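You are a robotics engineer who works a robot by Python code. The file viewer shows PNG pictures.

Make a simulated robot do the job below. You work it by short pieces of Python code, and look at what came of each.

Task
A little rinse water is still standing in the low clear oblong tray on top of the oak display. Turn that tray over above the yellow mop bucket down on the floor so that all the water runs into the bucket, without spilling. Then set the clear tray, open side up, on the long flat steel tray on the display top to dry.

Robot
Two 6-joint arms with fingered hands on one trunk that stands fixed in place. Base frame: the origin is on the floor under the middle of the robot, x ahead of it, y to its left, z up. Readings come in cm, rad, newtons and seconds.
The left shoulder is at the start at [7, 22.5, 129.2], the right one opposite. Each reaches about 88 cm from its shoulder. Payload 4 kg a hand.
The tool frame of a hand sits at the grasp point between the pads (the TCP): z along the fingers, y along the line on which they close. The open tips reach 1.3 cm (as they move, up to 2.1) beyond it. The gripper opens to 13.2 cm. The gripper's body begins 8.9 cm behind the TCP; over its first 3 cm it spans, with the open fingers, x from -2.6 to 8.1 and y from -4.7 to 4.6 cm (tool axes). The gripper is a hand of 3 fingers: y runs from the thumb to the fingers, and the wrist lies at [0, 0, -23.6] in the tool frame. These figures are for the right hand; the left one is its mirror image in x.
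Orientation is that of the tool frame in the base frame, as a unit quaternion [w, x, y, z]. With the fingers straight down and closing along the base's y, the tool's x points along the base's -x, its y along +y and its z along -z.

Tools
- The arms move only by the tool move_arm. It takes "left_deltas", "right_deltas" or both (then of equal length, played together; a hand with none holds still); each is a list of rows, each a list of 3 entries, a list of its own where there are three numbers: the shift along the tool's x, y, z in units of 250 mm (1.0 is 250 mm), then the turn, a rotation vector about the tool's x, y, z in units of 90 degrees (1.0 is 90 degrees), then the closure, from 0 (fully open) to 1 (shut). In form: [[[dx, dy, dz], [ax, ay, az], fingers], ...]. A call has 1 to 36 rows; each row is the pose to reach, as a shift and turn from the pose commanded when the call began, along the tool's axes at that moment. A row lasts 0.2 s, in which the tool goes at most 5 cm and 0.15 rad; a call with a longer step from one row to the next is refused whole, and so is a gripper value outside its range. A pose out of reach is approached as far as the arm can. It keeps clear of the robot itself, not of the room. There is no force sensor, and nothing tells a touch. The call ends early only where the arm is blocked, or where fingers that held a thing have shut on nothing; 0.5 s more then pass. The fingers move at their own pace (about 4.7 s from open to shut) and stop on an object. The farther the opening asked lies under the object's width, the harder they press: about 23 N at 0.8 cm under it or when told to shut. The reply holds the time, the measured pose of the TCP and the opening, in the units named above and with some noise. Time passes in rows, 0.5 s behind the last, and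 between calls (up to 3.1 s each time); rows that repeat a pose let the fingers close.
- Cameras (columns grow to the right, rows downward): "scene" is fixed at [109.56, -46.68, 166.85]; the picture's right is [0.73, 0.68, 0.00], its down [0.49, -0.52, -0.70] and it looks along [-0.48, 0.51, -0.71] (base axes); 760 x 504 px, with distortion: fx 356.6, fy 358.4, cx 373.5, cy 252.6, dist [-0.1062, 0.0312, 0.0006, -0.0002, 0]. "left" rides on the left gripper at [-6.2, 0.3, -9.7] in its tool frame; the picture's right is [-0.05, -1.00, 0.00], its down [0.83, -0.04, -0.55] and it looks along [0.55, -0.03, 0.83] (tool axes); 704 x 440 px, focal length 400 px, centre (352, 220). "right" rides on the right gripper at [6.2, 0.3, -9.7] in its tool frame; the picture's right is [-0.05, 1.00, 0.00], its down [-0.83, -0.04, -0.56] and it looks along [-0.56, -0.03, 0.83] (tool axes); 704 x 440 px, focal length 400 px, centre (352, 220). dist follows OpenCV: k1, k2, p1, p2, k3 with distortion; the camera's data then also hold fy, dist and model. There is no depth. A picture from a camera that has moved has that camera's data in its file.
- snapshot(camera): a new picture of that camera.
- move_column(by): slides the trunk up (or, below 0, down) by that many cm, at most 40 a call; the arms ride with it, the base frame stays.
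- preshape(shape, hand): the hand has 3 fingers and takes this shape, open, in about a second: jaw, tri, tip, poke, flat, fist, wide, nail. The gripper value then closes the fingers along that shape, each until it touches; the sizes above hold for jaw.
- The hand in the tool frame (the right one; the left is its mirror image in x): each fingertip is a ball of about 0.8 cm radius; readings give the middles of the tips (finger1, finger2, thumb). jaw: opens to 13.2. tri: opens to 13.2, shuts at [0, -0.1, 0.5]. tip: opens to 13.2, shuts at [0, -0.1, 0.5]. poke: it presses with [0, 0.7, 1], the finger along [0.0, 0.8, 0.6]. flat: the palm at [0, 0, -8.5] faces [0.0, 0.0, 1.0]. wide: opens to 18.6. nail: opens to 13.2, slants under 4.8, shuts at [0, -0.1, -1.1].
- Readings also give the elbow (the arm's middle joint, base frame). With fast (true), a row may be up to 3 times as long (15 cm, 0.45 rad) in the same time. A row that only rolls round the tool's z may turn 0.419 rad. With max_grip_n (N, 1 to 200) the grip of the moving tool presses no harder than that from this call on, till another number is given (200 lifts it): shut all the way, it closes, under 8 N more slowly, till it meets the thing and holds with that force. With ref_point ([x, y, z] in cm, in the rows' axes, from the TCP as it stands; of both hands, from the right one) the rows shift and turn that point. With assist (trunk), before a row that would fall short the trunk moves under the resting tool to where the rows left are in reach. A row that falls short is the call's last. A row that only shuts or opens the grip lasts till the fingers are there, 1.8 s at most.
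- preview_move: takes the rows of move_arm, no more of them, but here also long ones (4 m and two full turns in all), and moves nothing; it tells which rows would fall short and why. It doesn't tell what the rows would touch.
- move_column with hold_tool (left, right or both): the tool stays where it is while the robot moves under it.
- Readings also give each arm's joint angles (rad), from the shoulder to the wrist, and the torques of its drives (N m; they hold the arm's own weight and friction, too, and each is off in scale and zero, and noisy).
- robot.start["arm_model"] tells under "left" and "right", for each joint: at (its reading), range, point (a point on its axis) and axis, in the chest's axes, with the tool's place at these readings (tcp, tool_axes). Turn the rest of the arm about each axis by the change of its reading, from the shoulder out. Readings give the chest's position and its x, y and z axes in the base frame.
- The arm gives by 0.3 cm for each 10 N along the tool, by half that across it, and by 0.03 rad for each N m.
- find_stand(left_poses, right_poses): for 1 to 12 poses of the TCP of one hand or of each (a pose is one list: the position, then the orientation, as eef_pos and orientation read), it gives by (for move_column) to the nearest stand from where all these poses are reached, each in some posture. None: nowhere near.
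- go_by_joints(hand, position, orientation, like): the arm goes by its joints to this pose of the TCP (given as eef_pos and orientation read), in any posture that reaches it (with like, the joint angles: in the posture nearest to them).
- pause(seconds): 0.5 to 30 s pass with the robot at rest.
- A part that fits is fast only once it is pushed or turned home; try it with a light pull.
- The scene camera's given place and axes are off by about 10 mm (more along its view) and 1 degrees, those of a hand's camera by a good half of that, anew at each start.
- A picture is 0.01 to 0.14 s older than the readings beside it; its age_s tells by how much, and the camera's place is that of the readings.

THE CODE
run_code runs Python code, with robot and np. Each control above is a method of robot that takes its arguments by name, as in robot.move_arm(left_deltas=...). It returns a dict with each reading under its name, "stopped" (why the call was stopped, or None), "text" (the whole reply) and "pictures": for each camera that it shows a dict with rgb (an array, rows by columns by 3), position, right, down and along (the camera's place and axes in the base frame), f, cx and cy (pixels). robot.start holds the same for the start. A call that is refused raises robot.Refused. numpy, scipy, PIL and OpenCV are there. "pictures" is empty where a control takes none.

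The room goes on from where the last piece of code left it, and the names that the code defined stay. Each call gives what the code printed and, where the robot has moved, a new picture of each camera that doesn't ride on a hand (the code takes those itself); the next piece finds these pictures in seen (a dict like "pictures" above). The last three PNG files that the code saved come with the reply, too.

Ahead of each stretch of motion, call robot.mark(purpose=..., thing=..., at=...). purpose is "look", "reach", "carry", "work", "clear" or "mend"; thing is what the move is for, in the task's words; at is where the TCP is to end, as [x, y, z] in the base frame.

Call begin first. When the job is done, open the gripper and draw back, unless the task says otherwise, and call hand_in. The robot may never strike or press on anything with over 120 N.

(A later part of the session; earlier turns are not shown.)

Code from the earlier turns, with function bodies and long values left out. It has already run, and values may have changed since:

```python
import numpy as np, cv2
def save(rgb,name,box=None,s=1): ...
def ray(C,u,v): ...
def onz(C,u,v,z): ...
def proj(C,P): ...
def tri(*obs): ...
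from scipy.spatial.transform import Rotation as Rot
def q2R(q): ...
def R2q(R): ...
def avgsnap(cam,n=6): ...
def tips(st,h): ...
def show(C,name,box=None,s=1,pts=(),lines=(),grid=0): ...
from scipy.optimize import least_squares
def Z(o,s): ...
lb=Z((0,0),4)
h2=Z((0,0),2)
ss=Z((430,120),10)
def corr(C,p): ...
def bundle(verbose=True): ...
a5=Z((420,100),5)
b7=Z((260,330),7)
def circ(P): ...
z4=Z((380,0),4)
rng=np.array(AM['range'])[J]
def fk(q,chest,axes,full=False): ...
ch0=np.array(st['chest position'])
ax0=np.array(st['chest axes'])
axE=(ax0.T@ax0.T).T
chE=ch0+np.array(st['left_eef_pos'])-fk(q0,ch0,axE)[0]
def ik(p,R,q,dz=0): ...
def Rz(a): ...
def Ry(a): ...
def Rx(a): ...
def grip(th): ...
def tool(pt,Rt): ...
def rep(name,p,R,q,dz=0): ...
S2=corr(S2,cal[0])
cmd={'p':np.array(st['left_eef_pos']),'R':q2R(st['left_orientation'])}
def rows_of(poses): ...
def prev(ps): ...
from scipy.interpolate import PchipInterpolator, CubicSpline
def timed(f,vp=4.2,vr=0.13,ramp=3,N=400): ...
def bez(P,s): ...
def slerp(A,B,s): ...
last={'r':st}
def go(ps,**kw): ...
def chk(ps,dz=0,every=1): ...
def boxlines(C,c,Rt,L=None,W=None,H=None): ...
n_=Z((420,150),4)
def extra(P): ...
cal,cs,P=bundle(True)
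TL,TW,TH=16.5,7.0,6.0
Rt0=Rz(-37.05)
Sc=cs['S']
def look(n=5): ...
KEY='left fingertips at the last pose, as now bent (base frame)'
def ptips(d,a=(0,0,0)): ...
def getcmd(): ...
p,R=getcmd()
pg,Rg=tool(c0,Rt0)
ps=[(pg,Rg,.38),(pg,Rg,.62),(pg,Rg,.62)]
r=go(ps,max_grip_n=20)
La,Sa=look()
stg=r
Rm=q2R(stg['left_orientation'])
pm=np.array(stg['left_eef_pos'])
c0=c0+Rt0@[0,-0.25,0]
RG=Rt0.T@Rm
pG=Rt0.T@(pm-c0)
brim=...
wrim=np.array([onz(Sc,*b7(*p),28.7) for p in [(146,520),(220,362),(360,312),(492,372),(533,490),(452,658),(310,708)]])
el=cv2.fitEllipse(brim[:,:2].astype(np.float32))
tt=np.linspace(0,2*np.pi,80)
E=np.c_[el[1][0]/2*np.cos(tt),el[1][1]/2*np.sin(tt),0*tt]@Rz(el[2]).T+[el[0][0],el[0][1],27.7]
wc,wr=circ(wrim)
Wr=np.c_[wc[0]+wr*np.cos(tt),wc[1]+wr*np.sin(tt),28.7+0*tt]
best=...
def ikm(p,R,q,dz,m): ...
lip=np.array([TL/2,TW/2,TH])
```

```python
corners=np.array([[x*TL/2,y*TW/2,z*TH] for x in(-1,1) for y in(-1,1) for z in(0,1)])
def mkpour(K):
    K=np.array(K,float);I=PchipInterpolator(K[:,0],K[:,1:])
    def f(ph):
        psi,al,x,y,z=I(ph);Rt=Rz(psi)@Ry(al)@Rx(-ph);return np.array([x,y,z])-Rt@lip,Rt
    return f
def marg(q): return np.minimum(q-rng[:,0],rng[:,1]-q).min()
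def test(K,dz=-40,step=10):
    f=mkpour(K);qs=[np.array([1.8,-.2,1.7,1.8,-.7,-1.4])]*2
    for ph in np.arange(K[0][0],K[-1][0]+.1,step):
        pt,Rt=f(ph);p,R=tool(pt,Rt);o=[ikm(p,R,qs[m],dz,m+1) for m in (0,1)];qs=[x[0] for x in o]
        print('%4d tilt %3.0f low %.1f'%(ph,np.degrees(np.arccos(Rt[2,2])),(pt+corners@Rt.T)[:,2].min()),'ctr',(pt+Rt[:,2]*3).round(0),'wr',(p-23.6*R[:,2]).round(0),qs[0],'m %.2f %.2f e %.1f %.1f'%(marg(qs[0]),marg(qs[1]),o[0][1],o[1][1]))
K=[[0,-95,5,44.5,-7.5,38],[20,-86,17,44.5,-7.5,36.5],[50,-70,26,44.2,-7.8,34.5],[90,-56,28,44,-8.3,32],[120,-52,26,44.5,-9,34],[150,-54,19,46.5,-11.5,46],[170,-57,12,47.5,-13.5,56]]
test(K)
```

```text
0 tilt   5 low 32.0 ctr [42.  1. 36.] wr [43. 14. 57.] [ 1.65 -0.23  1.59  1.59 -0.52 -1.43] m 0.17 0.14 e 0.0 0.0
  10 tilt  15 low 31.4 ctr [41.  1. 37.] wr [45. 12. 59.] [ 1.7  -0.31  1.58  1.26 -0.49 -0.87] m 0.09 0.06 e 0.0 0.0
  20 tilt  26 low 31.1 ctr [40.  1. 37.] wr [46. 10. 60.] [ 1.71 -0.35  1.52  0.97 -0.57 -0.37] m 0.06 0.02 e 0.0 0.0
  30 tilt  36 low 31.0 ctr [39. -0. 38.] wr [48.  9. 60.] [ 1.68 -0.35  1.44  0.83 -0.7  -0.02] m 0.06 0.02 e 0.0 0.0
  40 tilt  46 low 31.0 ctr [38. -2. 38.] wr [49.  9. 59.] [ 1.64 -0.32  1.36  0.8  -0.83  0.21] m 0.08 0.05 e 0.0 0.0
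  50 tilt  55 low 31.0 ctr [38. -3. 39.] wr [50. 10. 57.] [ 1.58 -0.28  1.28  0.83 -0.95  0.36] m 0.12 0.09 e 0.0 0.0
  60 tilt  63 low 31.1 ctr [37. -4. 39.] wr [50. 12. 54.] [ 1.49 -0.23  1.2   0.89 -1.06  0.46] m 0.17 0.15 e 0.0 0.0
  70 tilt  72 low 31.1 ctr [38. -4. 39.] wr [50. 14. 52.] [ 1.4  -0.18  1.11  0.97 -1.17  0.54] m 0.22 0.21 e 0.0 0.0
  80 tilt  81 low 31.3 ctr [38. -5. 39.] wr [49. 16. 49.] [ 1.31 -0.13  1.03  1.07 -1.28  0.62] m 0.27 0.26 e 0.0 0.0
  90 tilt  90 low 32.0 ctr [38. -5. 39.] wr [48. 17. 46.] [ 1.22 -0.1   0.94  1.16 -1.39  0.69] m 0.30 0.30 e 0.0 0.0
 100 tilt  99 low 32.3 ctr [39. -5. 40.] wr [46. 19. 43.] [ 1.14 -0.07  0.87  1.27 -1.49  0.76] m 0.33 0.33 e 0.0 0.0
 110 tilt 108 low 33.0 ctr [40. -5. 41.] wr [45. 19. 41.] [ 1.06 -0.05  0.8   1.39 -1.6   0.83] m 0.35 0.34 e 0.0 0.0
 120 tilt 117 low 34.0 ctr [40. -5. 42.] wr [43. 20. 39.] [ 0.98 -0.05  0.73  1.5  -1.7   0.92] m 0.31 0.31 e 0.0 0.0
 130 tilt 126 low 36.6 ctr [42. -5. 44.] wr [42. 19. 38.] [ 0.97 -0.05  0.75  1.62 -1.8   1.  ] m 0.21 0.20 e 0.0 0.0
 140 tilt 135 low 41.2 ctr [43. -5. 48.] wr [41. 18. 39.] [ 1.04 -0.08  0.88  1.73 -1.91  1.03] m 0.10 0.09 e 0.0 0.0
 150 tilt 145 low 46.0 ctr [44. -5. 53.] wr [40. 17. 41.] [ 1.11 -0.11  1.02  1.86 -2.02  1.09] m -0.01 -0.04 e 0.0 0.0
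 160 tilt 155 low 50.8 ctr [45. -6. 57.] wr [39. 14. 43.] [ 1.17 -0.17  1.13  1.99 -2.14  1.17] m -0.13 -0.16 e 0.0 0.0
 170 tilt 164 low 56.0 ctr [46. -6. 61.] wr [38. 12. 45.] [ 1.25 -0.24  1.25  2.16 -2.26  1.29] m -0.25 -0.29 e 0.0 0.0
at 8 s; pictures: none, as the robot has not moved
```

```python
for dz in [-40,-50]:
  for zc in [48,55,62]:
    for psi in [-60,-75,-90,-105]:
        out=[]
        for al,ph in [(25,180),(20,180),(15,185),(10,180)]:
            Rt=Rz(psi)@Ry(al)@Rx(-ph);pt=np.array([47,-6,zc])-Rt[:,2]*3
            p,R=tool(pt,Rt);o=[ikm(p,R,np.array([1.1,-.1,.9,2,-2,1.5]),dz,m) for m in (1,2)]
            out.append('%d: %.2f %.2f q4 %.2f wz %.0f'%(al,marg(o[0][0]),marg(o[1][0]),o[0][0][2],(p-23.6*R[:,2])[2]))
        print(dz,zc,psi,' | '.join(out))
```

```text
-40 48 -60 25: 0.04 -0.02 q4 0.82 wz 36 | 20: 0.04 -0.04 q4 0.56 wz 34 | 15: 0.11 -0.04 q4 0.19 wz 32 | 10: 0.06 0.02 q4 0.19 wz 31
-40 48 -75 25: 0.10 0.04 q4 0.51 wz 36 | 20: 0.12 0.03 q4 0.19 wz 34 | 15: 0.09 0.05 q4 0.19 wz 32 | 10: 0.03 -0.01 q4 0.19 wz 31
-40 48 -90 25: 0.11 0.08 q4 0.19 wz 36 | 20: 0.07 0.04 q4 0.19 wz 34 | 15: 0.05 0.02 q4 0.19 wz 32 | 10: -0.02 -0.05 q4 0.19 wz 31
-40 48 -105 25: 0.04 0.02 q4 0.19 wz 36 | 20: 0.00 -0.02 q4 0.19 wz 34 | 15: -0.01 -0.03 q4 0.19 wz 32 | 10: -0.07 -0.10 q4 0.19 wz 31
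-40 55 -60 25: -0.09 -0.13 q4 1.27 wz 43 | 20: -0.12 -0.17 q4 1.14 wz 41 | 15: -0.17 -0.23 q4 1.04 wz 39 | 10: -0.17 -0.23 q4 0.81 wz 38
-40 55 -75 25: -0.02 -0.05 q4 1.10 wz 43 | 20: -0.06 -0.10 q4 0.96 wz 41 | 15: -0.11 -0.16 q4 0.88 wz 39 | 10: -0.11 -0.18 q4 0.56 wz 38
-40 55 -90 25: 0.00 -0.02 q4 0.81 wz 43 | 20: -0.04 -0.08 q4 0.63 wz 41 | 15: -0.07 -0.12 q4 0.57 wz 39 | 10: -0.06 -0.12 q4 0.19 wz 38
-40 55 -105 25: -0.01 -0.05 q4 0.19 wz 43 | 20: -0.05 -0.07 q4 0.19 wz 41 | 15: -0.05 -0.08 q4 0.19 wz 39 | 10: -0.12 -0.14 q4 0.19 wz 38
-40 62 -60 25: -0.17 -0.22 q4 1.58 wz 50 | 20: -0.22 -0.27 q4 1.48 wz 48 | 15: -0.29 -0.34 q4 1.41 wz 46 | 10: -0.30 -0.35 q4 1.25 wz 45
-40 62 -75 25: -0.08 -0.11 q4 1.43 wz 50 | 20: -0.14 -0.17 q4 1.33 wz 48 | 15: -0.21 -0.25 q4 1.29 wz 46 | 10: -0.24 -0.28 q4 1.11 wz 45
-40 62 -90 25: -0.04 -0.06 q4 1.21 wz 50 | 20: -0.11 -0.13 q4 1.11 wz 48 | 15: -0.16 -0.19 q4 1.10 wz 46 | 10: -0.21 -0.24 q4 0.88 wz 45
-40 62 -105 25: -0.07 -0.08 q4 0.89 wz 50 | 20: -0.13 -0.14 q4 0.78 wz 48 | 15: -0.16 -0.19 q4 0.80 wz 46 | 10: -0.19 -0.24 q4 0.44 wz 45
-50 48 -60 25: -0.13 -0.17 q4 1.41 wz 36 | 20: -0.17 -0.22 q4 1.30 wz 34 | 15: -0.23 -0.28 q4 1.21 wz 32 | 10: -0.23 -0.29 q4 1.03 wz 31
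-50 48 -75 25: -0.05 -0.08 q4 1.26 wz 36 | 20: -0.10 -0.14 q4 1.14 wz 34 | 15: -0.16 -0.20 q4 1.08 wz 32 | 10: -0.18 -0.23 q4 0.86 wz 31
-50 48 -90 25: -0.02 -0.04 q4 1.01 wz 36 | 20: -0.07 -0.10 q4 0.88 wz 34 | 15: -0.12 -0.16 q4 0.85 wz 32 | 10: -0.14 -0.20 q4 0.51 wz 31
-50 48 -105 25: -0.05 -0.07 q4 0.59 wz 36 | 20: -0.07 -0.12 q4 0.26 wz 34 | 15: -0.09 -0.15 q4 0.31 wz 32 | 10: -0.13 -0.16 q4 0.19 wz 31
-50 55 -60 25: -0.21 -0.26 q4 1.69 wz 43 | 20: -0.26 -0.31 q4 1.59 wz 41 | 15: -0.33 -0.39 q4 1.53 wz 39 | 10: -0.34 -0.39 q4 1.39 wz 38
-50 55 -75 25: -0.10 -0.14 q4 1.54 wz 43 | 20: -0.16 -0.20 q4 1.46 wz 41 | 15: -0.24 -0.28 q4 1.42 wz 39 | 10: -0.27 -0.31 q4 1.26 wz 38
-50 55 -90 25: -0.06 -0.08 q4 1.33 wz 43 | 20: -0.12 -0.15 q4 1.25 wz 41 | 15: -0.19 -0.22 q4 1.24 wz 39 | 10: -0.24 -0.27 q4 1.06 wz 38
-50 55 -105 25: -0.08 -0.09 q4 1.05 wz 43 | 20: -0.14 -0.16 q4 0.96 wz 41 | 15: -0.18 -0.20 q4 0.98 wz 39 | 10: -0.24 -0.27 q4 0.76 wz 38
-50 62 -60 25: -0.28 -0.34 q4 1.91 wz 50 | 20: -0.33 -0.39 q4 1.83 wz 48 | 15: -0.41 -0.48 q4 1.78 wz 46 | 10: -0.42 -0.48 q4 1.65 wz 45
-50 62 -75 25: -0.15 -0.19 q4 1.77 wz 50 | 20: -0.22 -0.26 q4 1.69 wz 48 | 15: -0.31 -0.36 q4 1.67 wz 46 | 10: -0.34 -0.39 q4 1.53 wz 45
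-50 62 -90 25: -0.09 -0.12 q4 1.57 wz 50 | 20: -0.16 -0.19 q4 1.50 wz 48 | 15: -0.24 -0.27 q4 1.51 wz 46 | 10: -0.30 -0.33 q4 1.36 wz 45
-50 62 -105 25: -0.11 -0.12 q4 1.31 wz 50 | 20: -0.17 -0.19 q4 1.26 wz 48 | 15: -0.22 -0.25 q4 1.29 wz 46 | 10: -0.29 -0.32 q4 1.13 wz 45
at 8 s; pictures: none, as the robot has not moved
```

```python
K=[[0,-95,5,44.5,-7.3,38],[20,-87,16,44.5,-7.3,36.5],[50,-72,26,44.2,-7.8,34.5],[90,-60,28,44,-8.3,32],[120,-57,28,44.3,-9,34],[150,-62,28,45,-11,39.5],[178,-72,28,46.5,-13,45.5]]
test(K)
f=mkpour(K)
ptS,RtS=f(0);ptS=ptS+[0,0,40]
G=0.62
def carry(s):
    pt=bez([c0,c0+[-0.5,0,9],c0+[-14,-6,12],[50,7,104],[44,3,88],ptS],s)
    u=np.clip((s-.12)/.88,0,1);u=u*u*(3-2*u)
    Rt=Rz(-37.05+(-95+37.05)*u)@Ry(5*u**3)
    return pt,Rt
# commanded pose differs slightly from the measured one; fade that out
dp=cmd['p']-tool(c0,Rt0)[0];dR=Rot.from_matrix(cmd['R']@tool(c0,Rt0)[1].T).as_rotvec()
def cf(s):
    p,R=tool(*carry(s));k=max(0,1-s*2)
    return p+dp*k,Rot.from_rotvec(dR*k).as_matrix()@R,G
ps=timed(cf,vp=3.4,vr=.11,ramp=4)
chk(ps)
for p,R,g in ps:
    Rt=R@RG.T;pt=p-Rt@pG;C=pt+corners@Rt.T
    print(pt,'max x+y %.1f'%(C[:,0]+C[:,1]).max(),end=' | ')
print(prev(ps))
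```

```text
0 tilt   5 low 32.0 ctr [42.  1. 36.] wr [43. 15. 57.] [ 1.65 -0.23  1.6   1.59 -0.52 -1.44] m 0.17 0.15 e 0.0 0.0
  10 tilt  15 low 31.4 ctr [41.  1. 37.] wr [45. 12. 59.] [ 1.69 -0.29  1.57  1.25 -0.5  -0.89] m 0.11 0.08 e 0.0 0.0
  20 tilt  25 low 31.1 ctr [40.  1. 37.] wr [47. 11. 60.] [ 1.7  -0.32  1.5   0.96 -0.58 -0.39] m 0.08 0.04 e 0.0 0.0
  30 tilt  36 low 30.9 ctr [39. -0. 38.] wr [48.  9. 59.] [ 1.68 -0.33  1.42  0.81 -0.71 -0.04] m 0.07 0.04 e 0.0 0.0
  40 tilt  46 low 30.9 ctr [38. -1. 38.] wr [49.  9. 59.] [ 1.63 -0.32  1.34  0.77 -0.84  0.21] m 0.08 0.05 e 0.0 0.0
  50 tilt  55 low 31.0 ctr [38. -2. 39.] wr [50. 10. 57.] [ 1.57 -0.28  1.25  0.79 -0.97  0.38] m 0.12 0.10 e 0.0 0.0
  60 tilt  63 low 31.1 ctr [38. -3. 39.] wr [51. 12. 54.] [ 1.48 -0.23  1.15  0.84 -1.09  0.48] m 0.17 0.15 e 0.0 0.0
  70 tilt  72 low 31.1 ctr [38. -4. 39.] wr [51. 14. 52.] [ 1.39 -0.18  1.05  0.91 -1.21  0.58] m 0.22 0.21 e 0.0 0.0
  80 tilt  81 low 31.3 ctr [38. -5. 39.] wr [50. 15. 49.] [ 1.29 -0.13  0.94  0.99 -1.32  0.66] m 0.27 0.26 e 0.0 0.0
  90 tilt  90 low 32.0 ctr [39. -5. 39.] wr [49. 17. 46.] [ 1.19 -0.1   0.83  1.09 -1.44  0.75] m 0.30 0.29 e 0.0 0.0
 100 tilt  99 low 32.3 ctr [39. -5. 40.] wr [48. 18. 43.] [ 1.1  -0.07  0.74  1.19 -1.54  0.85] m 0.33 0.32 e 0.0 0.0
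 110 tilt 108 low 33.0 ctr [40. -5. 41.] wr [47. 19. 41.] [ 1.03 -0.06  0.68  1.31 -1.63  0.94] m 0.35 0.34 e 0.0 0.0
 120 tilt 116 low 34.0 ctr [41. -5. 42.] wr [45. 20. 40.] [ 0.97 -0.05  0.63  1.43 -1.71  1.04] m 0.30 0.32 e 0.0 0.0
 130 tilt 125 low 35.4 ctr [42. -5. 43.] wr [44. 20. 39.] [ 0.94 -0.05  0.62  1.54 -1.78  1.14] m 0.23 0.24 e 0.0 0.0
 140 tilt 133 low 37.4 ctr [43. -5. 45.] wr [43. 19. 38.] [ 0.95 -0.06  0.66  1.65 -1.83  1.23] m 0.17 0.17 e 0.0 0.0
 150 tilt 140 low 39.5 ctr [44. -6. 47.] wr [42. 18. 39.] [ 0.98 -0.08  0.74  1.75 -1.88  1.33] m 0.13 0.11 e 0.0 0.0
 160 tilt 146 low 41.5 ctr [45. -6. 49.] wr [42. 17. 39.] [ 1.01 -0.09  0.82  1.85 -1.91  1.43] m 0.09 0.07 e 0.0 0.0
 170 tilt 150 low 43.7 ctr [47. -6. 51.] wr [41. 16. 40.] [ 1.06 -0.12  0.91  1.95 -1.94  1.54] m 0.07 0.04 e 0.0 0.0
0 tcp [ 81.6  22.7 104.3] q [ 1.86  0.14  0.72  0.58 -0.76  0.42] err 0.00 marg 0.55 elb [ 41.  27. 135.] wr [ 71.  31. 124.]
1 tcp [ 81.3  22.6 105.5] q [ 1.9   0.14  0.75  0.57 -0.76  0.43] err 0.00 marg 0.55 elb [ 41.  27. 136.] wr [ 71.  31. 125.]
2 tcp [ 80.4  22.2 107.3] q [ 1.98  0.14  0.86  0.56 -0.74  0.42] err 0.00 marg 0.54 elb [ 40.  27. 138.] wr [ 70.  30. 127.]
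3 tcp [ 78.4  21.4 109.2] q [ 2.1   0.14  1.03  0.58 -0.68  0.39] err 0.00 marg 0.54 elb [ 39.  27. 142.] wr [ 68.  30. 129.]
4 tcp [ 75.6  20.2 110.4] q [ 2.21  0.13  1.2   0.62 -0.64  0.32] err 0.00 marg 0.54 elb [ 37.  27. 145.] wr [ 65.  29. 130.]
5 tcp [ 72.6  18.9 110.8] q [ 2.29  0.13  1.36  0.67 -0.61  0.21] err 0.00 marg 0.53 elb [ 36.  27. 147.] wr [ 63.  28. 130.]
6 tcp [ 69.6  17.5 110.7] q [ 2.35  0.13  1.49  0.73 -0.59  0.09] err 0.00 marg 0.53 elb [ 35.  27. 149.] wr [ 60.  27. 130.]
7 tcp [ 66.6  16.2 110.2] q [ 2.4   0.12  1.6   0.8  -0.58 -0.04] err 0.00 marg 0.52 elb [ 34.  26. 150.] wr [ 58.  27. 130.]
8 tcp [ 63.8  14.9 109.2] q [ 2.43  0.11  1.7   0.88 -0.57 -0.19] err 0.00 marg 0.51 elb [ 33.  26. 151.] wr [ 56.  26. 129.]
9 tcp [ 61.   13.6 108. ] q [ 2.44  0.09  1.78  0.96 -0.57 -0.33] err 0.00 marg 0.49 elb [ 33.  25. 151.] wr [ 54.  25. 128.]
10 tcp [ 58.4  12.4 106.4] q [ 2.44  0.06  1.85  1.04 -0.58 -0.48] err 0.00 marg 0.47 elb [ 33.  25. 151.] wr [ 53.  24. 126.]
11 tcp [ 55.9  11.2 104.6] q [ 2.42  0.03  1.91  1.13 -0.58 -0.63] err 0.00 marg 0.43 elb [ 33.  24. 151.] wr [ 51.  23. 124.]
12 tcp [ 53.6  10.  102.5] q [ 2.39 -0.01  1.95  1.22 -0.59 -0.78] err 0.00 marg 0.39 elb [ 34.  22. 150.] wr [ 50.  22. 122.]
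13 tcp [ 51.5   8.9 100.2] q [ 2.35 -0.05  1.98  1.31 -0.61 -0.92] err 0.00 marg 0.35 elb [ 35.  21. 149.] wr [ 49.  21. 120.]
14 tcp [49.6  7.8 97.7] q [ 2.29 -0.1   1.99  1.39 -0.62 -1.05] err 0.00 marg 0.30 elb [ 36.  19. 147.] wr [ 48.  20. 118.]
15 tcp [47.9  6.9 95.1] q [ 2.22 -0.15  1.99  1.47 -0.63 -1.17] err 0.00 marg 0.25 elb [ 37.  18. 145.] wr [ 47.  19. 115.]
16 tcp [46.4  6.  92.2] q [ 2.15 -0.19  1.97  1.54 -0.63 -1.27] err 0.00 marg 0.21 elb [ 38.  16. 143.] wr [ 46.  18. 112.]
17 tcp [45.2  5.2 89.3] q [ 2.07 -0.23  1.94  1.6  -0.63 -1.36] err 0.00 marg 0.17 elb [ 39.  15. 141.] wr [ 45.  17. 110.]
18 tcp [44.1  4.6 86.2] q [ 1.98 -0.25  1.9   1.65 -0.61 -1.43] err 0.00 marg 0.15 elb [ 40.  15. 138.] wr [ 45.  16. 107.]
19 tcp [43.2  4.  83.1] q [ 1.89 -0.26  1.84  1.69 -0.59 -1.5 ] err 0.00 marg 0.14 elb [ 40.  14. 135.] wr [ 44.  16. 104.]
20 tcp [42.6  3.6 80.3] q [ 1.8  -0.26  1.78  1.71 -0.57 -1.54] err 0.00 marg 0.14 elb [ 41.  14. 133.] wr [ 44.  15. 101.]
21 tcp [42.3  3.4 78.3] q [ 1.74 -0.26  1.73  1.73 -0.55 -1.57] err 0.00 marg 0.14 elb [ 41.  14. 131.] wr [44. 15. 99.]
22 tcp [42.1  3.3 77. ] q [ 1.7  -0.25  1.7   1.74 -0.54 -1.58] err 0.00 marg 0.15 elb [ 41.  14. 129.] wr [43. 15. 98.]
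23 tcp [42.   3.2 76.6] q [ 1.69 -0.25  1.69  1.74 -0.54 -1.59] err 0.00 marg 0.15 elb [ 41.  14. 129.] wr [43. 15. 97.]
[ 83.05  21.49 100.54] max x+y 111.1 | [ 82.8   21.4  101.74] max x+y 110.8 | [ 81.9   21.03 103.56] max x+y 109.5 | [ 79.89  20.17 105.43] max x+y 106.6 | [ 77.03  18.91 106.65] max x+y 102.1 | [ 73.96  17.54 107.1 ] max x+y 97.0 | [ 70.84  16.14 106.98] max x+y 92.1 | [ 67.75  14.73 106.42] max x+y 88.4 | [ 64.75  13.34 105.48] max x+y 84.8 | [ 61.85  11.99 104.21] max x+y 81.4 | [ 59.08  10.68 102.65] max x+y 78.1 | [ 56.47   9.44 100.81] max x+y 74.9 | [54.04  8.25 98.73] max x+y 72.0 | [51.8   7.15 96.43] max x+y 69.2 | [49.78  6.12 93.92] max x+y 66.6 | [47.97  5.19 91.23] max x+y 64.3 | [46.4   4.35 88.39] max x+y 62.2 | [45.06  3.62 85.42] max x+y 60.4 | [43.94  2.99 82.35] max x+y 58.8 | [43.03  2.46 79.2 ] max x+y 57.5 | [42.4   2.08 76.39] max x+y 56.5 | [42.03  1.86 74.37] max x+y 56.0 | [41.84  1.75 73.15] max x+y 55.7 | [41.78  1.71 72.74] max x+y 55.6 | every row is in reach
at 8 s; pictures: scene
```

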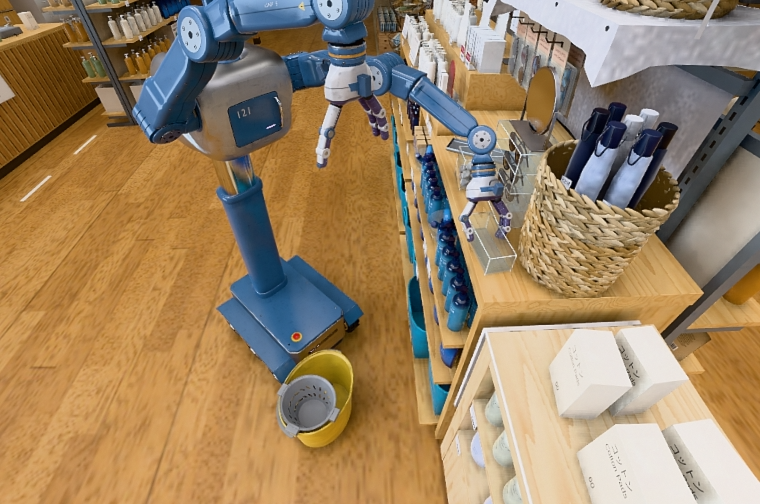

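```python
K[0][5]=40;K[1][5]=37.2
f=mkpour(K);ptS,RtS=f(0);ptS=ptS+[0,0,40]
ps=timed(cf,vp=3.4,vr=.11,ramp=4)
robot.mark(purpose='carry',thing='clear tray to the yellow mop bucket',at=[float(x) for x in ps[-1][0]-[0,0,40]])
r=go(ps)
La,Sa=look()
def held(r):
    R=q2R(r['left_orientation']);Rt=R@RG.T;return np.array(r['left_eef_pos'])-Rt@pG,Rt
show(La,'l.png',None,2,lines=boxlines(La,*held(r))+[proj(La,E),proj(La,Wr)])
```

```text
stopped: None
clock: 12.9
left_eef_pos: [41.98, 3.32, 78.61]
left_orientation: [0.162, 0.715, 0.652, -0.192]
left_finger_gap: 6.37
left_shape: jaw
left_fingertips: [[-1.15, 3.95, 0.52], [1.24, 3.92, 0.42], [0.01, -4.16, 0.36]]
left_joint angles: [1.751, -0.265, 0.0, 1.74, 1.714, -0.552, -1.548]
left_joint torques: [14.32, 1.12, 0.86, -1.61, -0.04, -0.46, -0.07]
left_elbow: [38.17, 14.0, 131.74]
right_eef_pos: [62.9, -4.99, 133.1]
left joints allow a turn about the tool's z of: [1.571, -4.363]
trunk travel left (down, up): [-82.5, 1.5]
chest position: [2.57, 0.03, 129.14]
chest axes: [[0.9998, 0.0001, -0.0193], [-0.0001, 1.0, 0.0001], [0.0193, -0.0001, 0.9998]]
err [-0.05  0.1  -0.03] [ 0.15  0.46 -0.16]
at 13 s; pictures: scene, l.png
```

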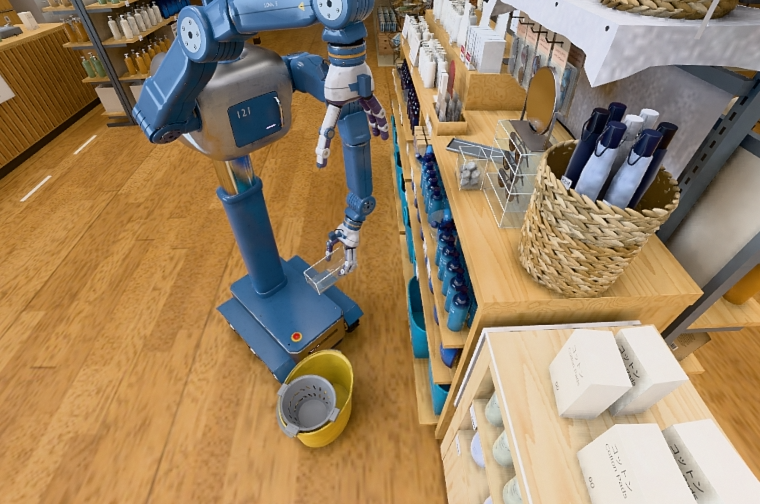

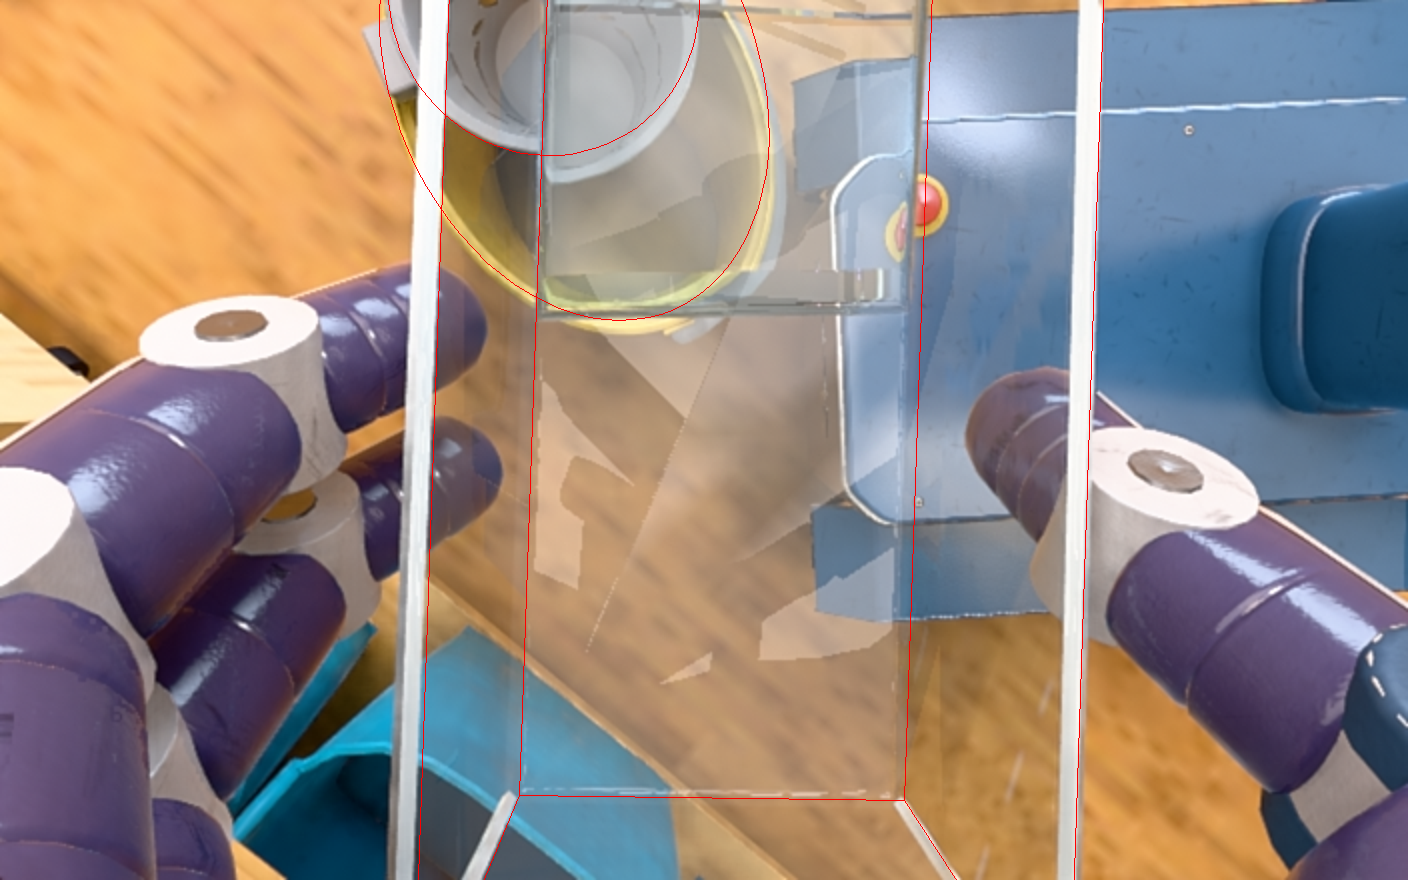

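```python
robot.mark(purpose='carry',thing='clear tray to the yellow mop bucket',at=[float(x) for x in cmd['p']-[0,0,40]])
r=robot.move_column(by=-40);last['r']=r;print(r['text'])
def ptips(d,a=(0,0,0)):
    v=robot.preview_move(left_deltas=[[list(map(float,d)),list(map(float,a)),G]])[KEY]
    return np.array(eval(v) if isinstance(v,str) else v).mean(0)
p,R=getcmd();print(p,cmd['p'],np.degrees(Rot.from_matrix(R@cmd['R'].T).as_rotvec()))
cmd['p'],cmd['R']=p,R
La,Sa=look();Sbefore=Sa;Lbefore=La
show(La,'l.png',None,2,lines=boxlines(La,*held(r))+[proj(La,E[E[:,1]>-16])])
show(Sa,'a.png',(250,270,410,460),6,lines=boxlines(Sa,*held(r)))
```

```text
clock: 18.5
left_eef_pos: [41.96, 3.32, 38.8]
left_orientation: [0.162, 0.715, 0.652, -0.193]
left_finger_gap: 6.37
left_shape: jaw
left_fingertips: [[-1.15, 3.95, 0.52], [1.24, 3.92, 0.42], [0.01, -4.16, 0.36]]
left_joint angles: [1.749, -0.257, 0.0, 1.716, 1.672, -0.548, -1.506]
left_joint torques: [13.57, 2.0, 0.85, -2.19, -0.18, -0.46, -0.03]
left_elbow: [38.1, 14.28, 91.72]
right_eef_pos: [62.92, -4.93, 93.02]
right_orientation: [0.004, 0.008, 1.0, 0.002]
right_finger_gap: 13.2
right_shape: jaw
right_fingertips: [[1.24, 7.46, 0.52], [-1.19, 7.41, 0.48], [-0.05, -7.44, 0.34]]
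right_joint angles: [2.358, -0.291, 0.0, 0.569, 0.206, -1.737, -1.307]
right_joint torques: [17.63, 3.63, 0.83, -4.25, 0.03, 0.21, 0.11]
right_elbow: [30.98, -13.31, 109.0]
trunk travel left (down, up): [-42.5, 41.5]
chest position: [1.65, 0.03, 89.2]
chest axes: [[0.9998, 0.0, -0.0192], [0.0, 1.0, -0.0001], [0.0192, 0.0001, 0.9998]]
[41.99  3.27 38.61] [42.03  3.22 78.64] [-0.01 -0.01 -0.02]
at 19 s; pictures: scene, l.png, a.png
```

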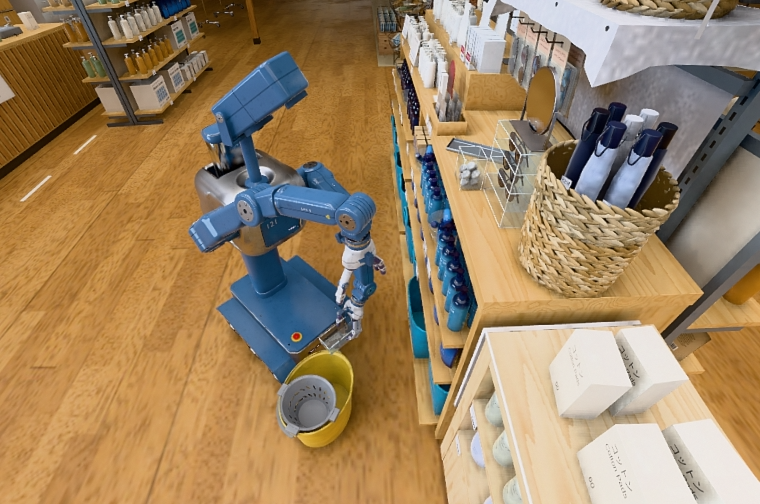

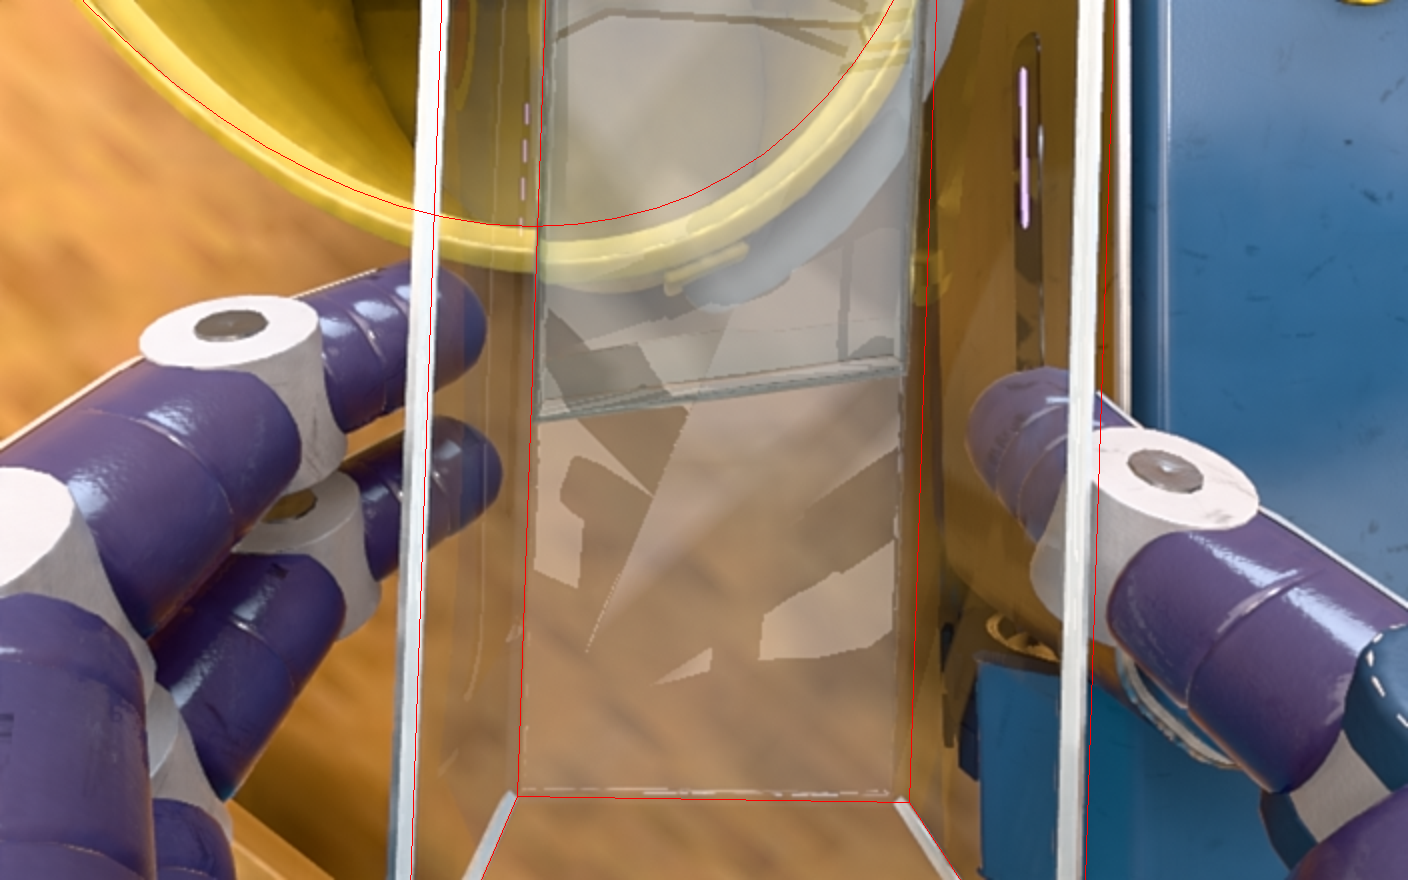

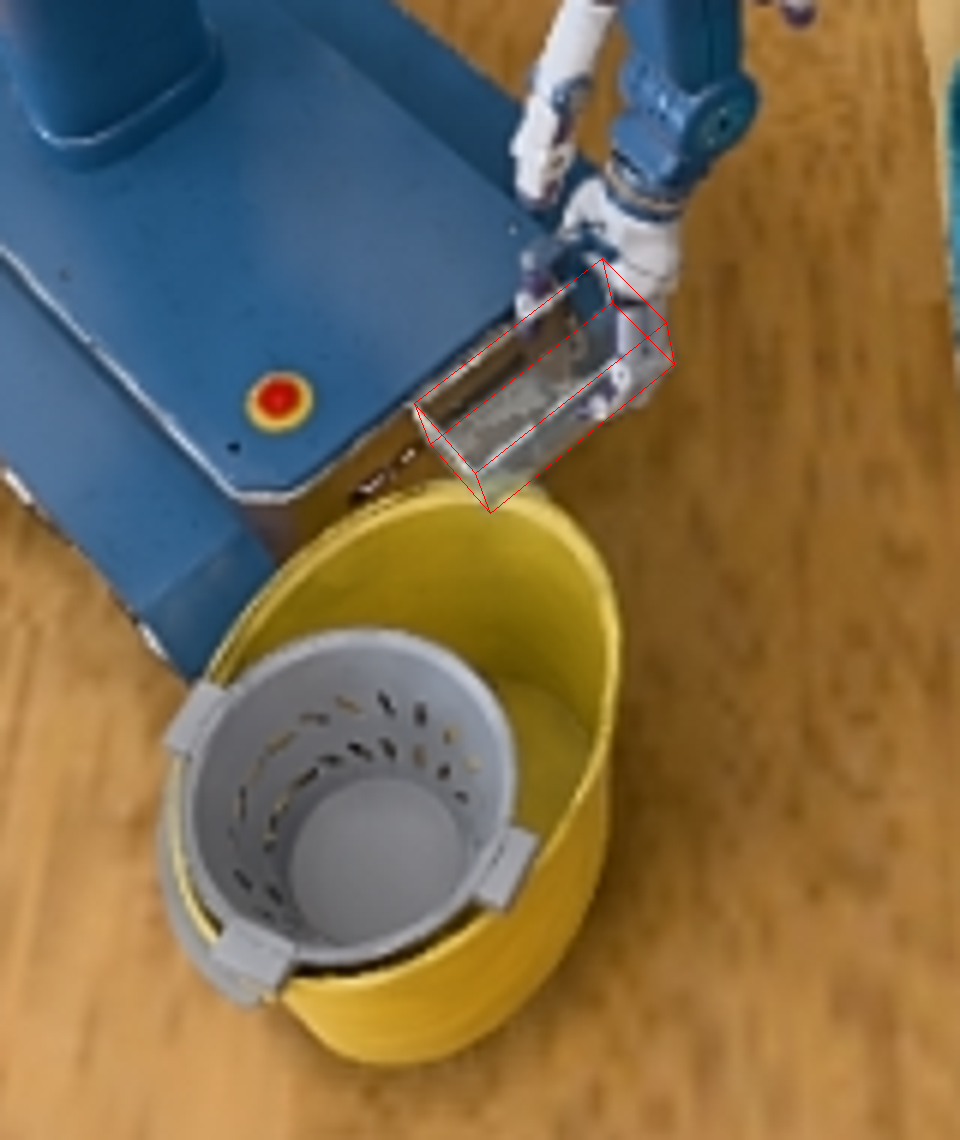

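```python
K=[[0,-95,5,44.5,-7.3,40],[20,-87,16,44.5,-7.4,37.2],[50,-72,26,44.3,-8.2,34.6],[90,-60,28,44.2,-9,32],[120,-57,28,44.5,-9.8,34],[150,-62,28,45.2,-11.5,39.5],[178,-72,28,46.5,-13,45]]
f=mkpour(K)
pour=timed(lambda s:(*tool(*f(178*s)),G),vp=3,vr=lambda s:np.interp(178*s,[0,30,50,95,115,178],[.135,.135,.075,.075,.135,.135]),ramp=3)
print(len(pour));print(prev(pour))
```

```text
36
left hand would fall short: row 35, 36 (row 35: the arm is stretched; short by 0.9 cm and 5.707 rad; another posture of the arm reaches the last pose; with assist the robot looks for a place from which the rows are in reach)
at 19 s; pictures: scene
```

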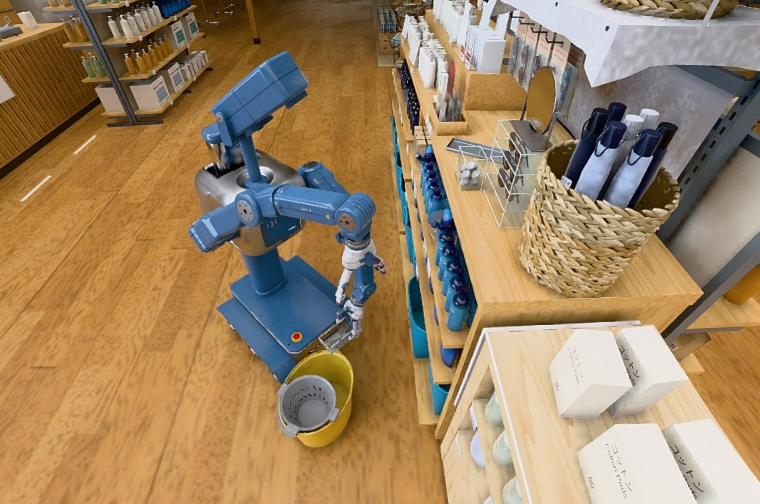

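```python
def rows_of(poses):
    out=[];pv=np.zeros(3)
    for p,R,g in poses:
        v=Rot.from_matrix(cmd['R'].T@R).as_rotvec();n=np.linalg.norm(v)
        if n>1:
            w=v*(1-2*np.pi/n)
            if np.linalg.norm(w-pv)<np.linalg.norm(v-pv): v=w
        pv=v
        out.append([list(map(float,cmd['R'].T@(p-cmd['p'])/25)),list(map(float,v/(np.pi/2))),float(g)])
    return out
rw=rows_of(pour);V=np.array([x[1] for x in rw]);print(V[-5:],np.linalg.norm(np.diff(V,axis=0),axis=1)*np.pi/2)
print(prev(pour))
```

```text
[[ 1.19 -0.42 -1.35]
 [ 1.28 -0.42 -1.38]
 [ 1.35 -0.41 -1.41]
 [ 1.39 -0.41 -1.43]
 [ 1.4  -0.4  -1.44]] [0.07 0.11 0.13 0.13 0.13 0.13 0.12 0.11 0.09 0.08 0.08 0.08 0.08 0.08
 0.08 0.08 0.08 0.08 0.08 0.08 0.08 0.08 0.08 0.09 0.11 0.13 0.14 0.14
 0.14 0.14 0.14 0.14 0.12 0.07 0.02]
every row is in reach
at 19 s; pictures: scene
```

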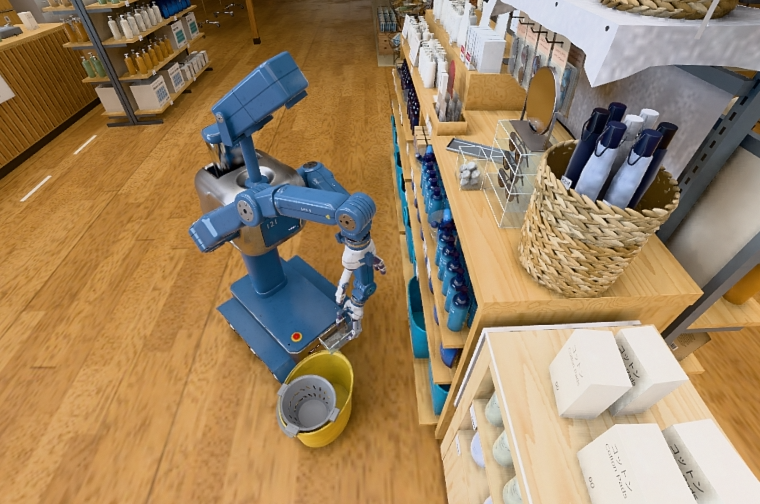

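```python
robot.mark(purpose='work',thing='turn the clear tray over above the yellow mop bucket',at=[float(x) for x in pour[-1][0]])
r=go(pour)
La,Sa=look()
pt,Rt=held(r);print('tilt',np.degrees(np.arccos(Rt[2,2])),pt)
show(La,'l.png',None,2,lines=boxlines(La,*held(r)))
show(Sa,'a.png',(250,270,410,460),6)
```

```text
stopped: None
clock: 26.2
left_eef_pos: [47.18, -4.55, 51.88]
left_orientation: [0.499, 0.41, -0.314, 0.696]
left_finger_gap: 6.37
left_shape: jaw
left_fingertips: [[-1.15, 3.95, 0.52], [1.24, 3.92, 0.42], [0.01, -4.16, 0.36]]
left_joint angles: [1.126, -0.14, 0.0, 1.033, 2.009, -1.969, 1.588]
left_joint torques: [13.14, -1.22, 0.85, -2.64, 0.0, -1.07, -0.06]
left_elbow: [34.52, 18.04, 72.73]
right_eef_pos: [62.79, -5.0, 93.05]
left joints allow a turn about the tool's z of: [4.538, -1.222]
trunk travel left (down, up): [-42.5, 41.5]
chest position: [1.66, 0.02, 89.2]
chest axes: [[0.9998, 0.0, -0.0193], [0.0, 1.0, 0.0], [0.0193, 0.0, 0.9998]]
err [-0.05 -0.    0.04] [ 0.02 -0.12  0.04]
tilt 151.94188294375303 [48.22 -7.79 54.32]
at 26 s; pictures: scene, l.png, a.png
```

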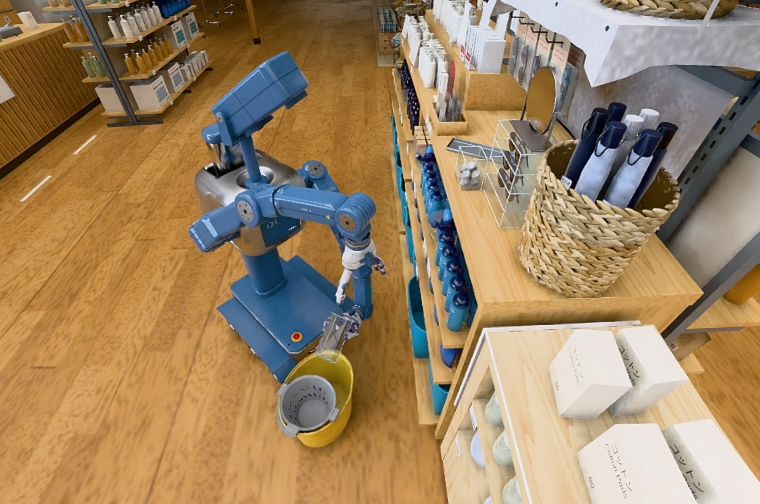

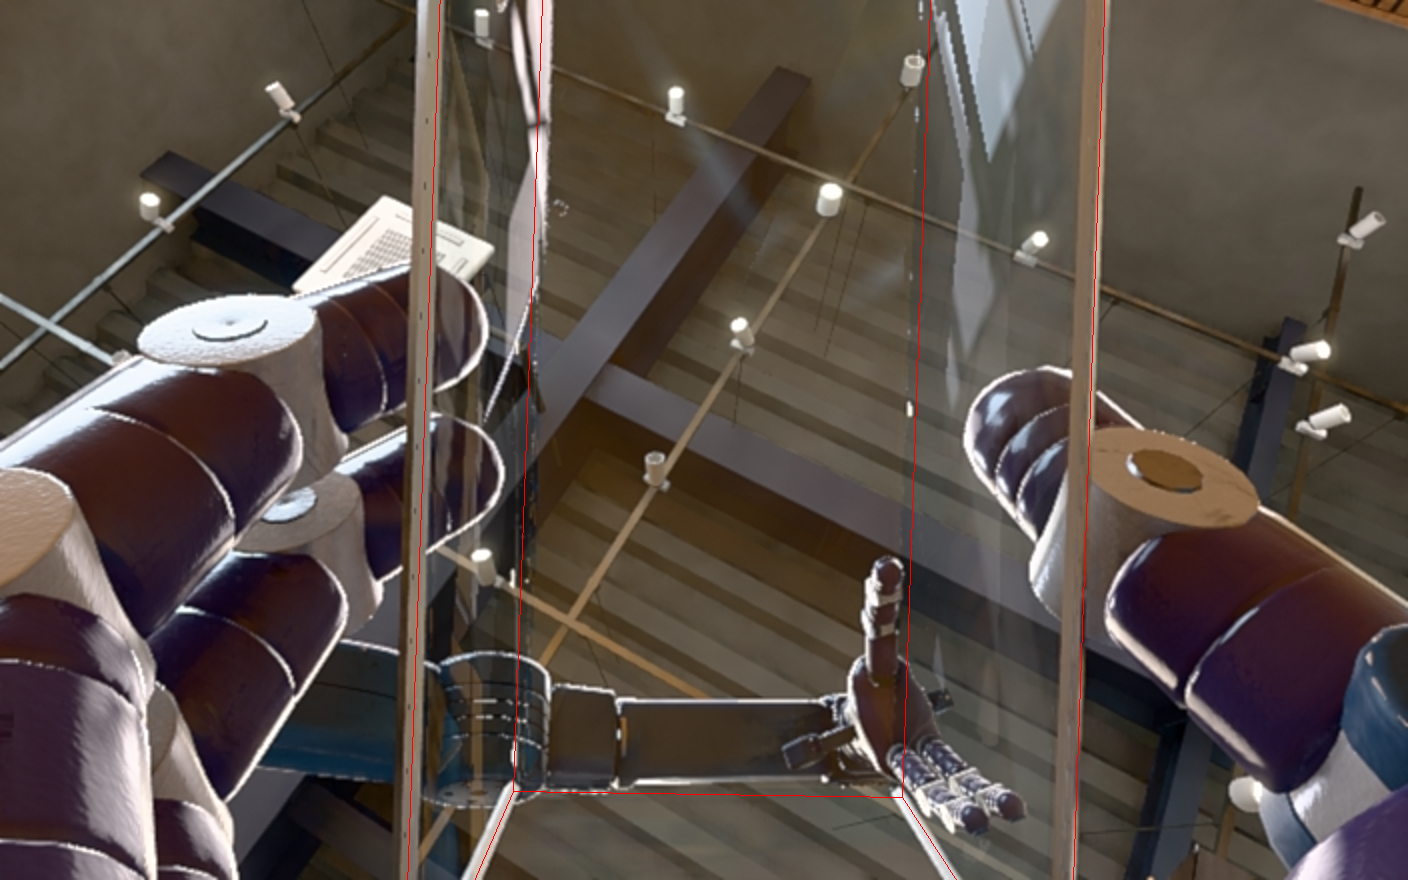

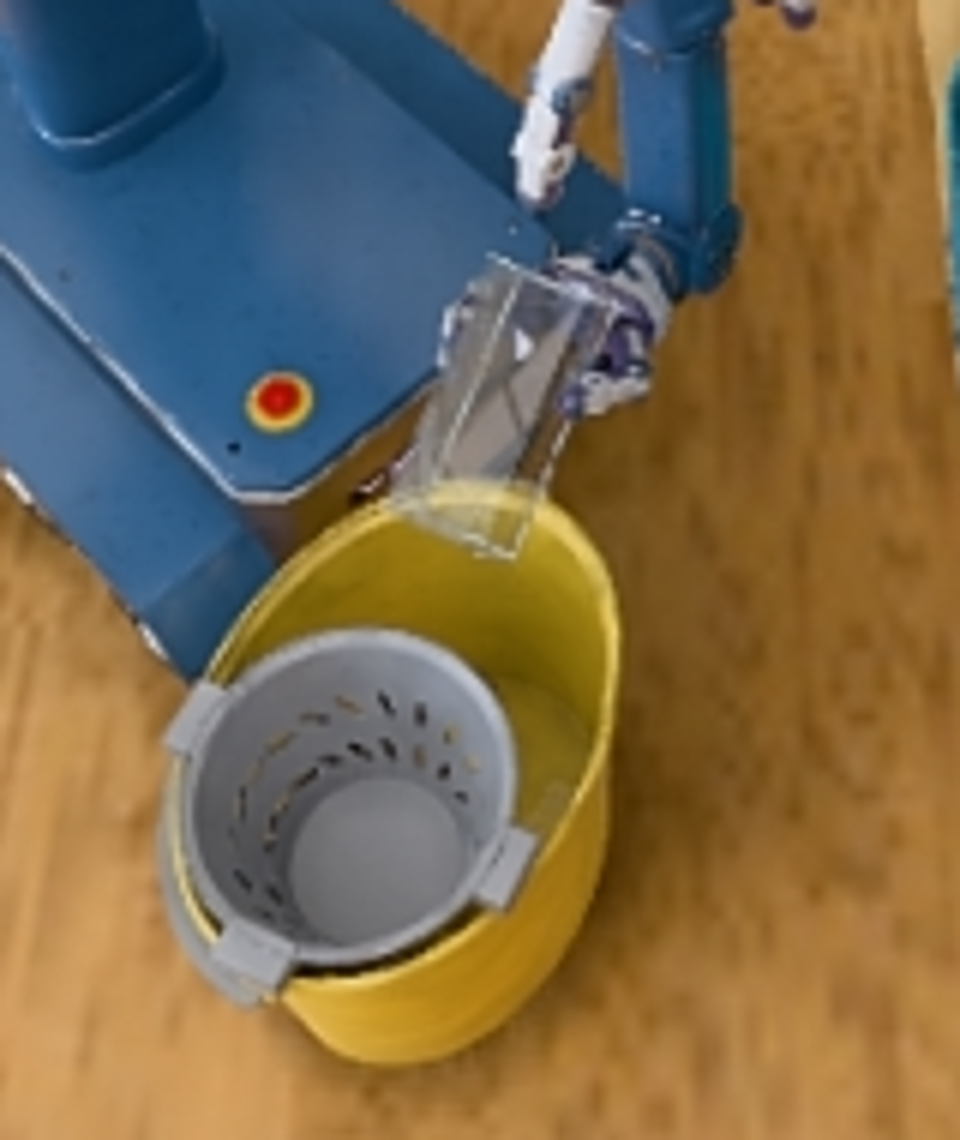

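```python
Sb,_=avgsnap('scene',10)
d=np.abs(Sb['rgb']/Sb['rgb'][330:500,100:420].mean()-S2['rgb']/S2['rgb'][330:500,100:420].mean()).mean(2)*130
save(np.clip(np.dstack([d]*3)*10,0,255),'a.png',(220,290,440,500),4)
zt=100.0
print('cotton bottom',np.array([onz(Sc,*ss(*p),zt) for p in [(297,705),(508,700),(252,540)]]))
for h in [10.5,11]: print('cotton top',h,np.array([onz(Sc,*ss(*p),zt+h) for p in [(355,403),(578,398),(510,263),(295,265)]]))
print('rack bottom',[onz(Sc,*a5(*p),zt) for p in [(402,638),(318,445)]])
for h in [23,23.5]: print('rack top',h,[onz(Sc,*a5(*p),zt+h) for p in [(507,272),(396,102)]])
print('mirror base',[onz(Sc,*z4(*p),124) for p in [(517,482),(568,482),(596,603),(660,598)]])
print('wood box',[onz(Sc,*ss(*p),zt) for p in [(72,152),(358,152)]])
print('riser',[onz(Sc,*z4(*p),zt) for p in [(340,438),(570,442)]])
print('steel',[onz(Sc,*ss(*p),101) for p in [(160,279),(236,178),(720,412),(845,325)]])
print('steel L',[onz(cs['L'],*lb(*p),101) for p in [(436,298),(76,386),(290,0),(0,275)]])
print('steel floor L',[onz(cs['L'],*lb(*p),100.1) for p in [(415,285),(113,355),(272,0),(0,180)]])
for z in [112,116,120]: print('files top',z,onz(Sc,*z4(300,385),z),onz(Sc,*z4(288,262),z))
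for z in [145,150,155,160]: print('white shelf corner',z,onz(Sc,*z4(955,100),z),onz(Sc,*z4(850,348),z-15))
show(Sb,'b.png',(400,20,560,200),6)
```

```text
cotton bottom [[ 62.94  39.45 100.  ]
 [ 67.71  44.36 100.  ]
 [ 56.53  46.41 100.  ]]
cotton top 10.5 [[ 62.74  40.07 110.5 ]
 [ 67.45  45.03 110.5 ]
 [ 61.64  50.8  110.5 ]
 [ 56.76  45.88 110.5 ]]
cotton top 11 [[ 63.14  39.29 111.  ]
 [ 67.82  44.21 111.  ]
 [ 62.05  49.93 111.  ]
 [ 57.22  45.06 111.  ]]
rack bottom [array([ 81.38,  32.44, 100.  ]), array([ 68.08,  45.47, 100.  ])]
rack top 23 [array([ 81.15,  32.48, 123.  ]), array([ 68.04,  45.44, 123.  ])]
rack top 23.5 [array([ 81.46,  31.56, 123.5 ]), array([ 68.5 ,  44.37, 123.5 ])]
mirror base [array([ 70.97,  45.26, 124.  ]), array([ 73.48,  47.84, 124.  ]), array([ 82.31,  33.58, 124.  ]), array([ 84.87,  36.99, 124.  ])]
wood box [array([ 35.65,  64.83, 100.  ]), array([ 43.83,  72.72, 100.  ])]
riser [array([ 30.09,  93.55, 100.  ]), array([ 49.21, 111.48, 100.  ])]
steel [array([ 44.99,  57.28, 101.  ]), array([ 42.57,  65.79, 101.  ]), array([ 64.66,  63.35, 101.  ]), array([ 65.01,  72.13, 101.  ])]
steel L [array([ 44.91,  57.66, 101.  ]), array([ 42.75,  65.71, 101.  ]), array([ 50.2 ,  58.79, 101.  ]), array([ 44.96,  66.31, 101.  ])]
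steel floor L [array([ 44.91,  58.53, 100.1 ]), array([ 43.15,  65.38, 100.1 ]), array([ 50.08,  59.68, 100.1 ]), array([ 46.59,  66.25, 100.1 ])]
files top 112 [ 34.49  76.19 112.  ] [ 11.99 107.29 112.  ]
files top 116 [ 39.93  67.12 116.  ] [ 19.1   95.92 116.  ]
files top 120 [ 45.37  58.06 120.  ] [ 26.22  84.55 120.  ]
white shelf corner 145 [ 82.21  77.22 145.  ] [ 82.88  70.71 130.  ]
white shelf corner 150 [ 88.33  47.74 150.  ] [ 86.35  54.46 135.  ]
white shelf corner 155 [ 94.45  18.25 155.  ] [ 89.82  38.21 140.  ]
white shelf corner 160 [100.58 -11.23 160.  ] [ 93.29  21.96 145.  ]
at 26 s; pictures: a.png, b.png
```

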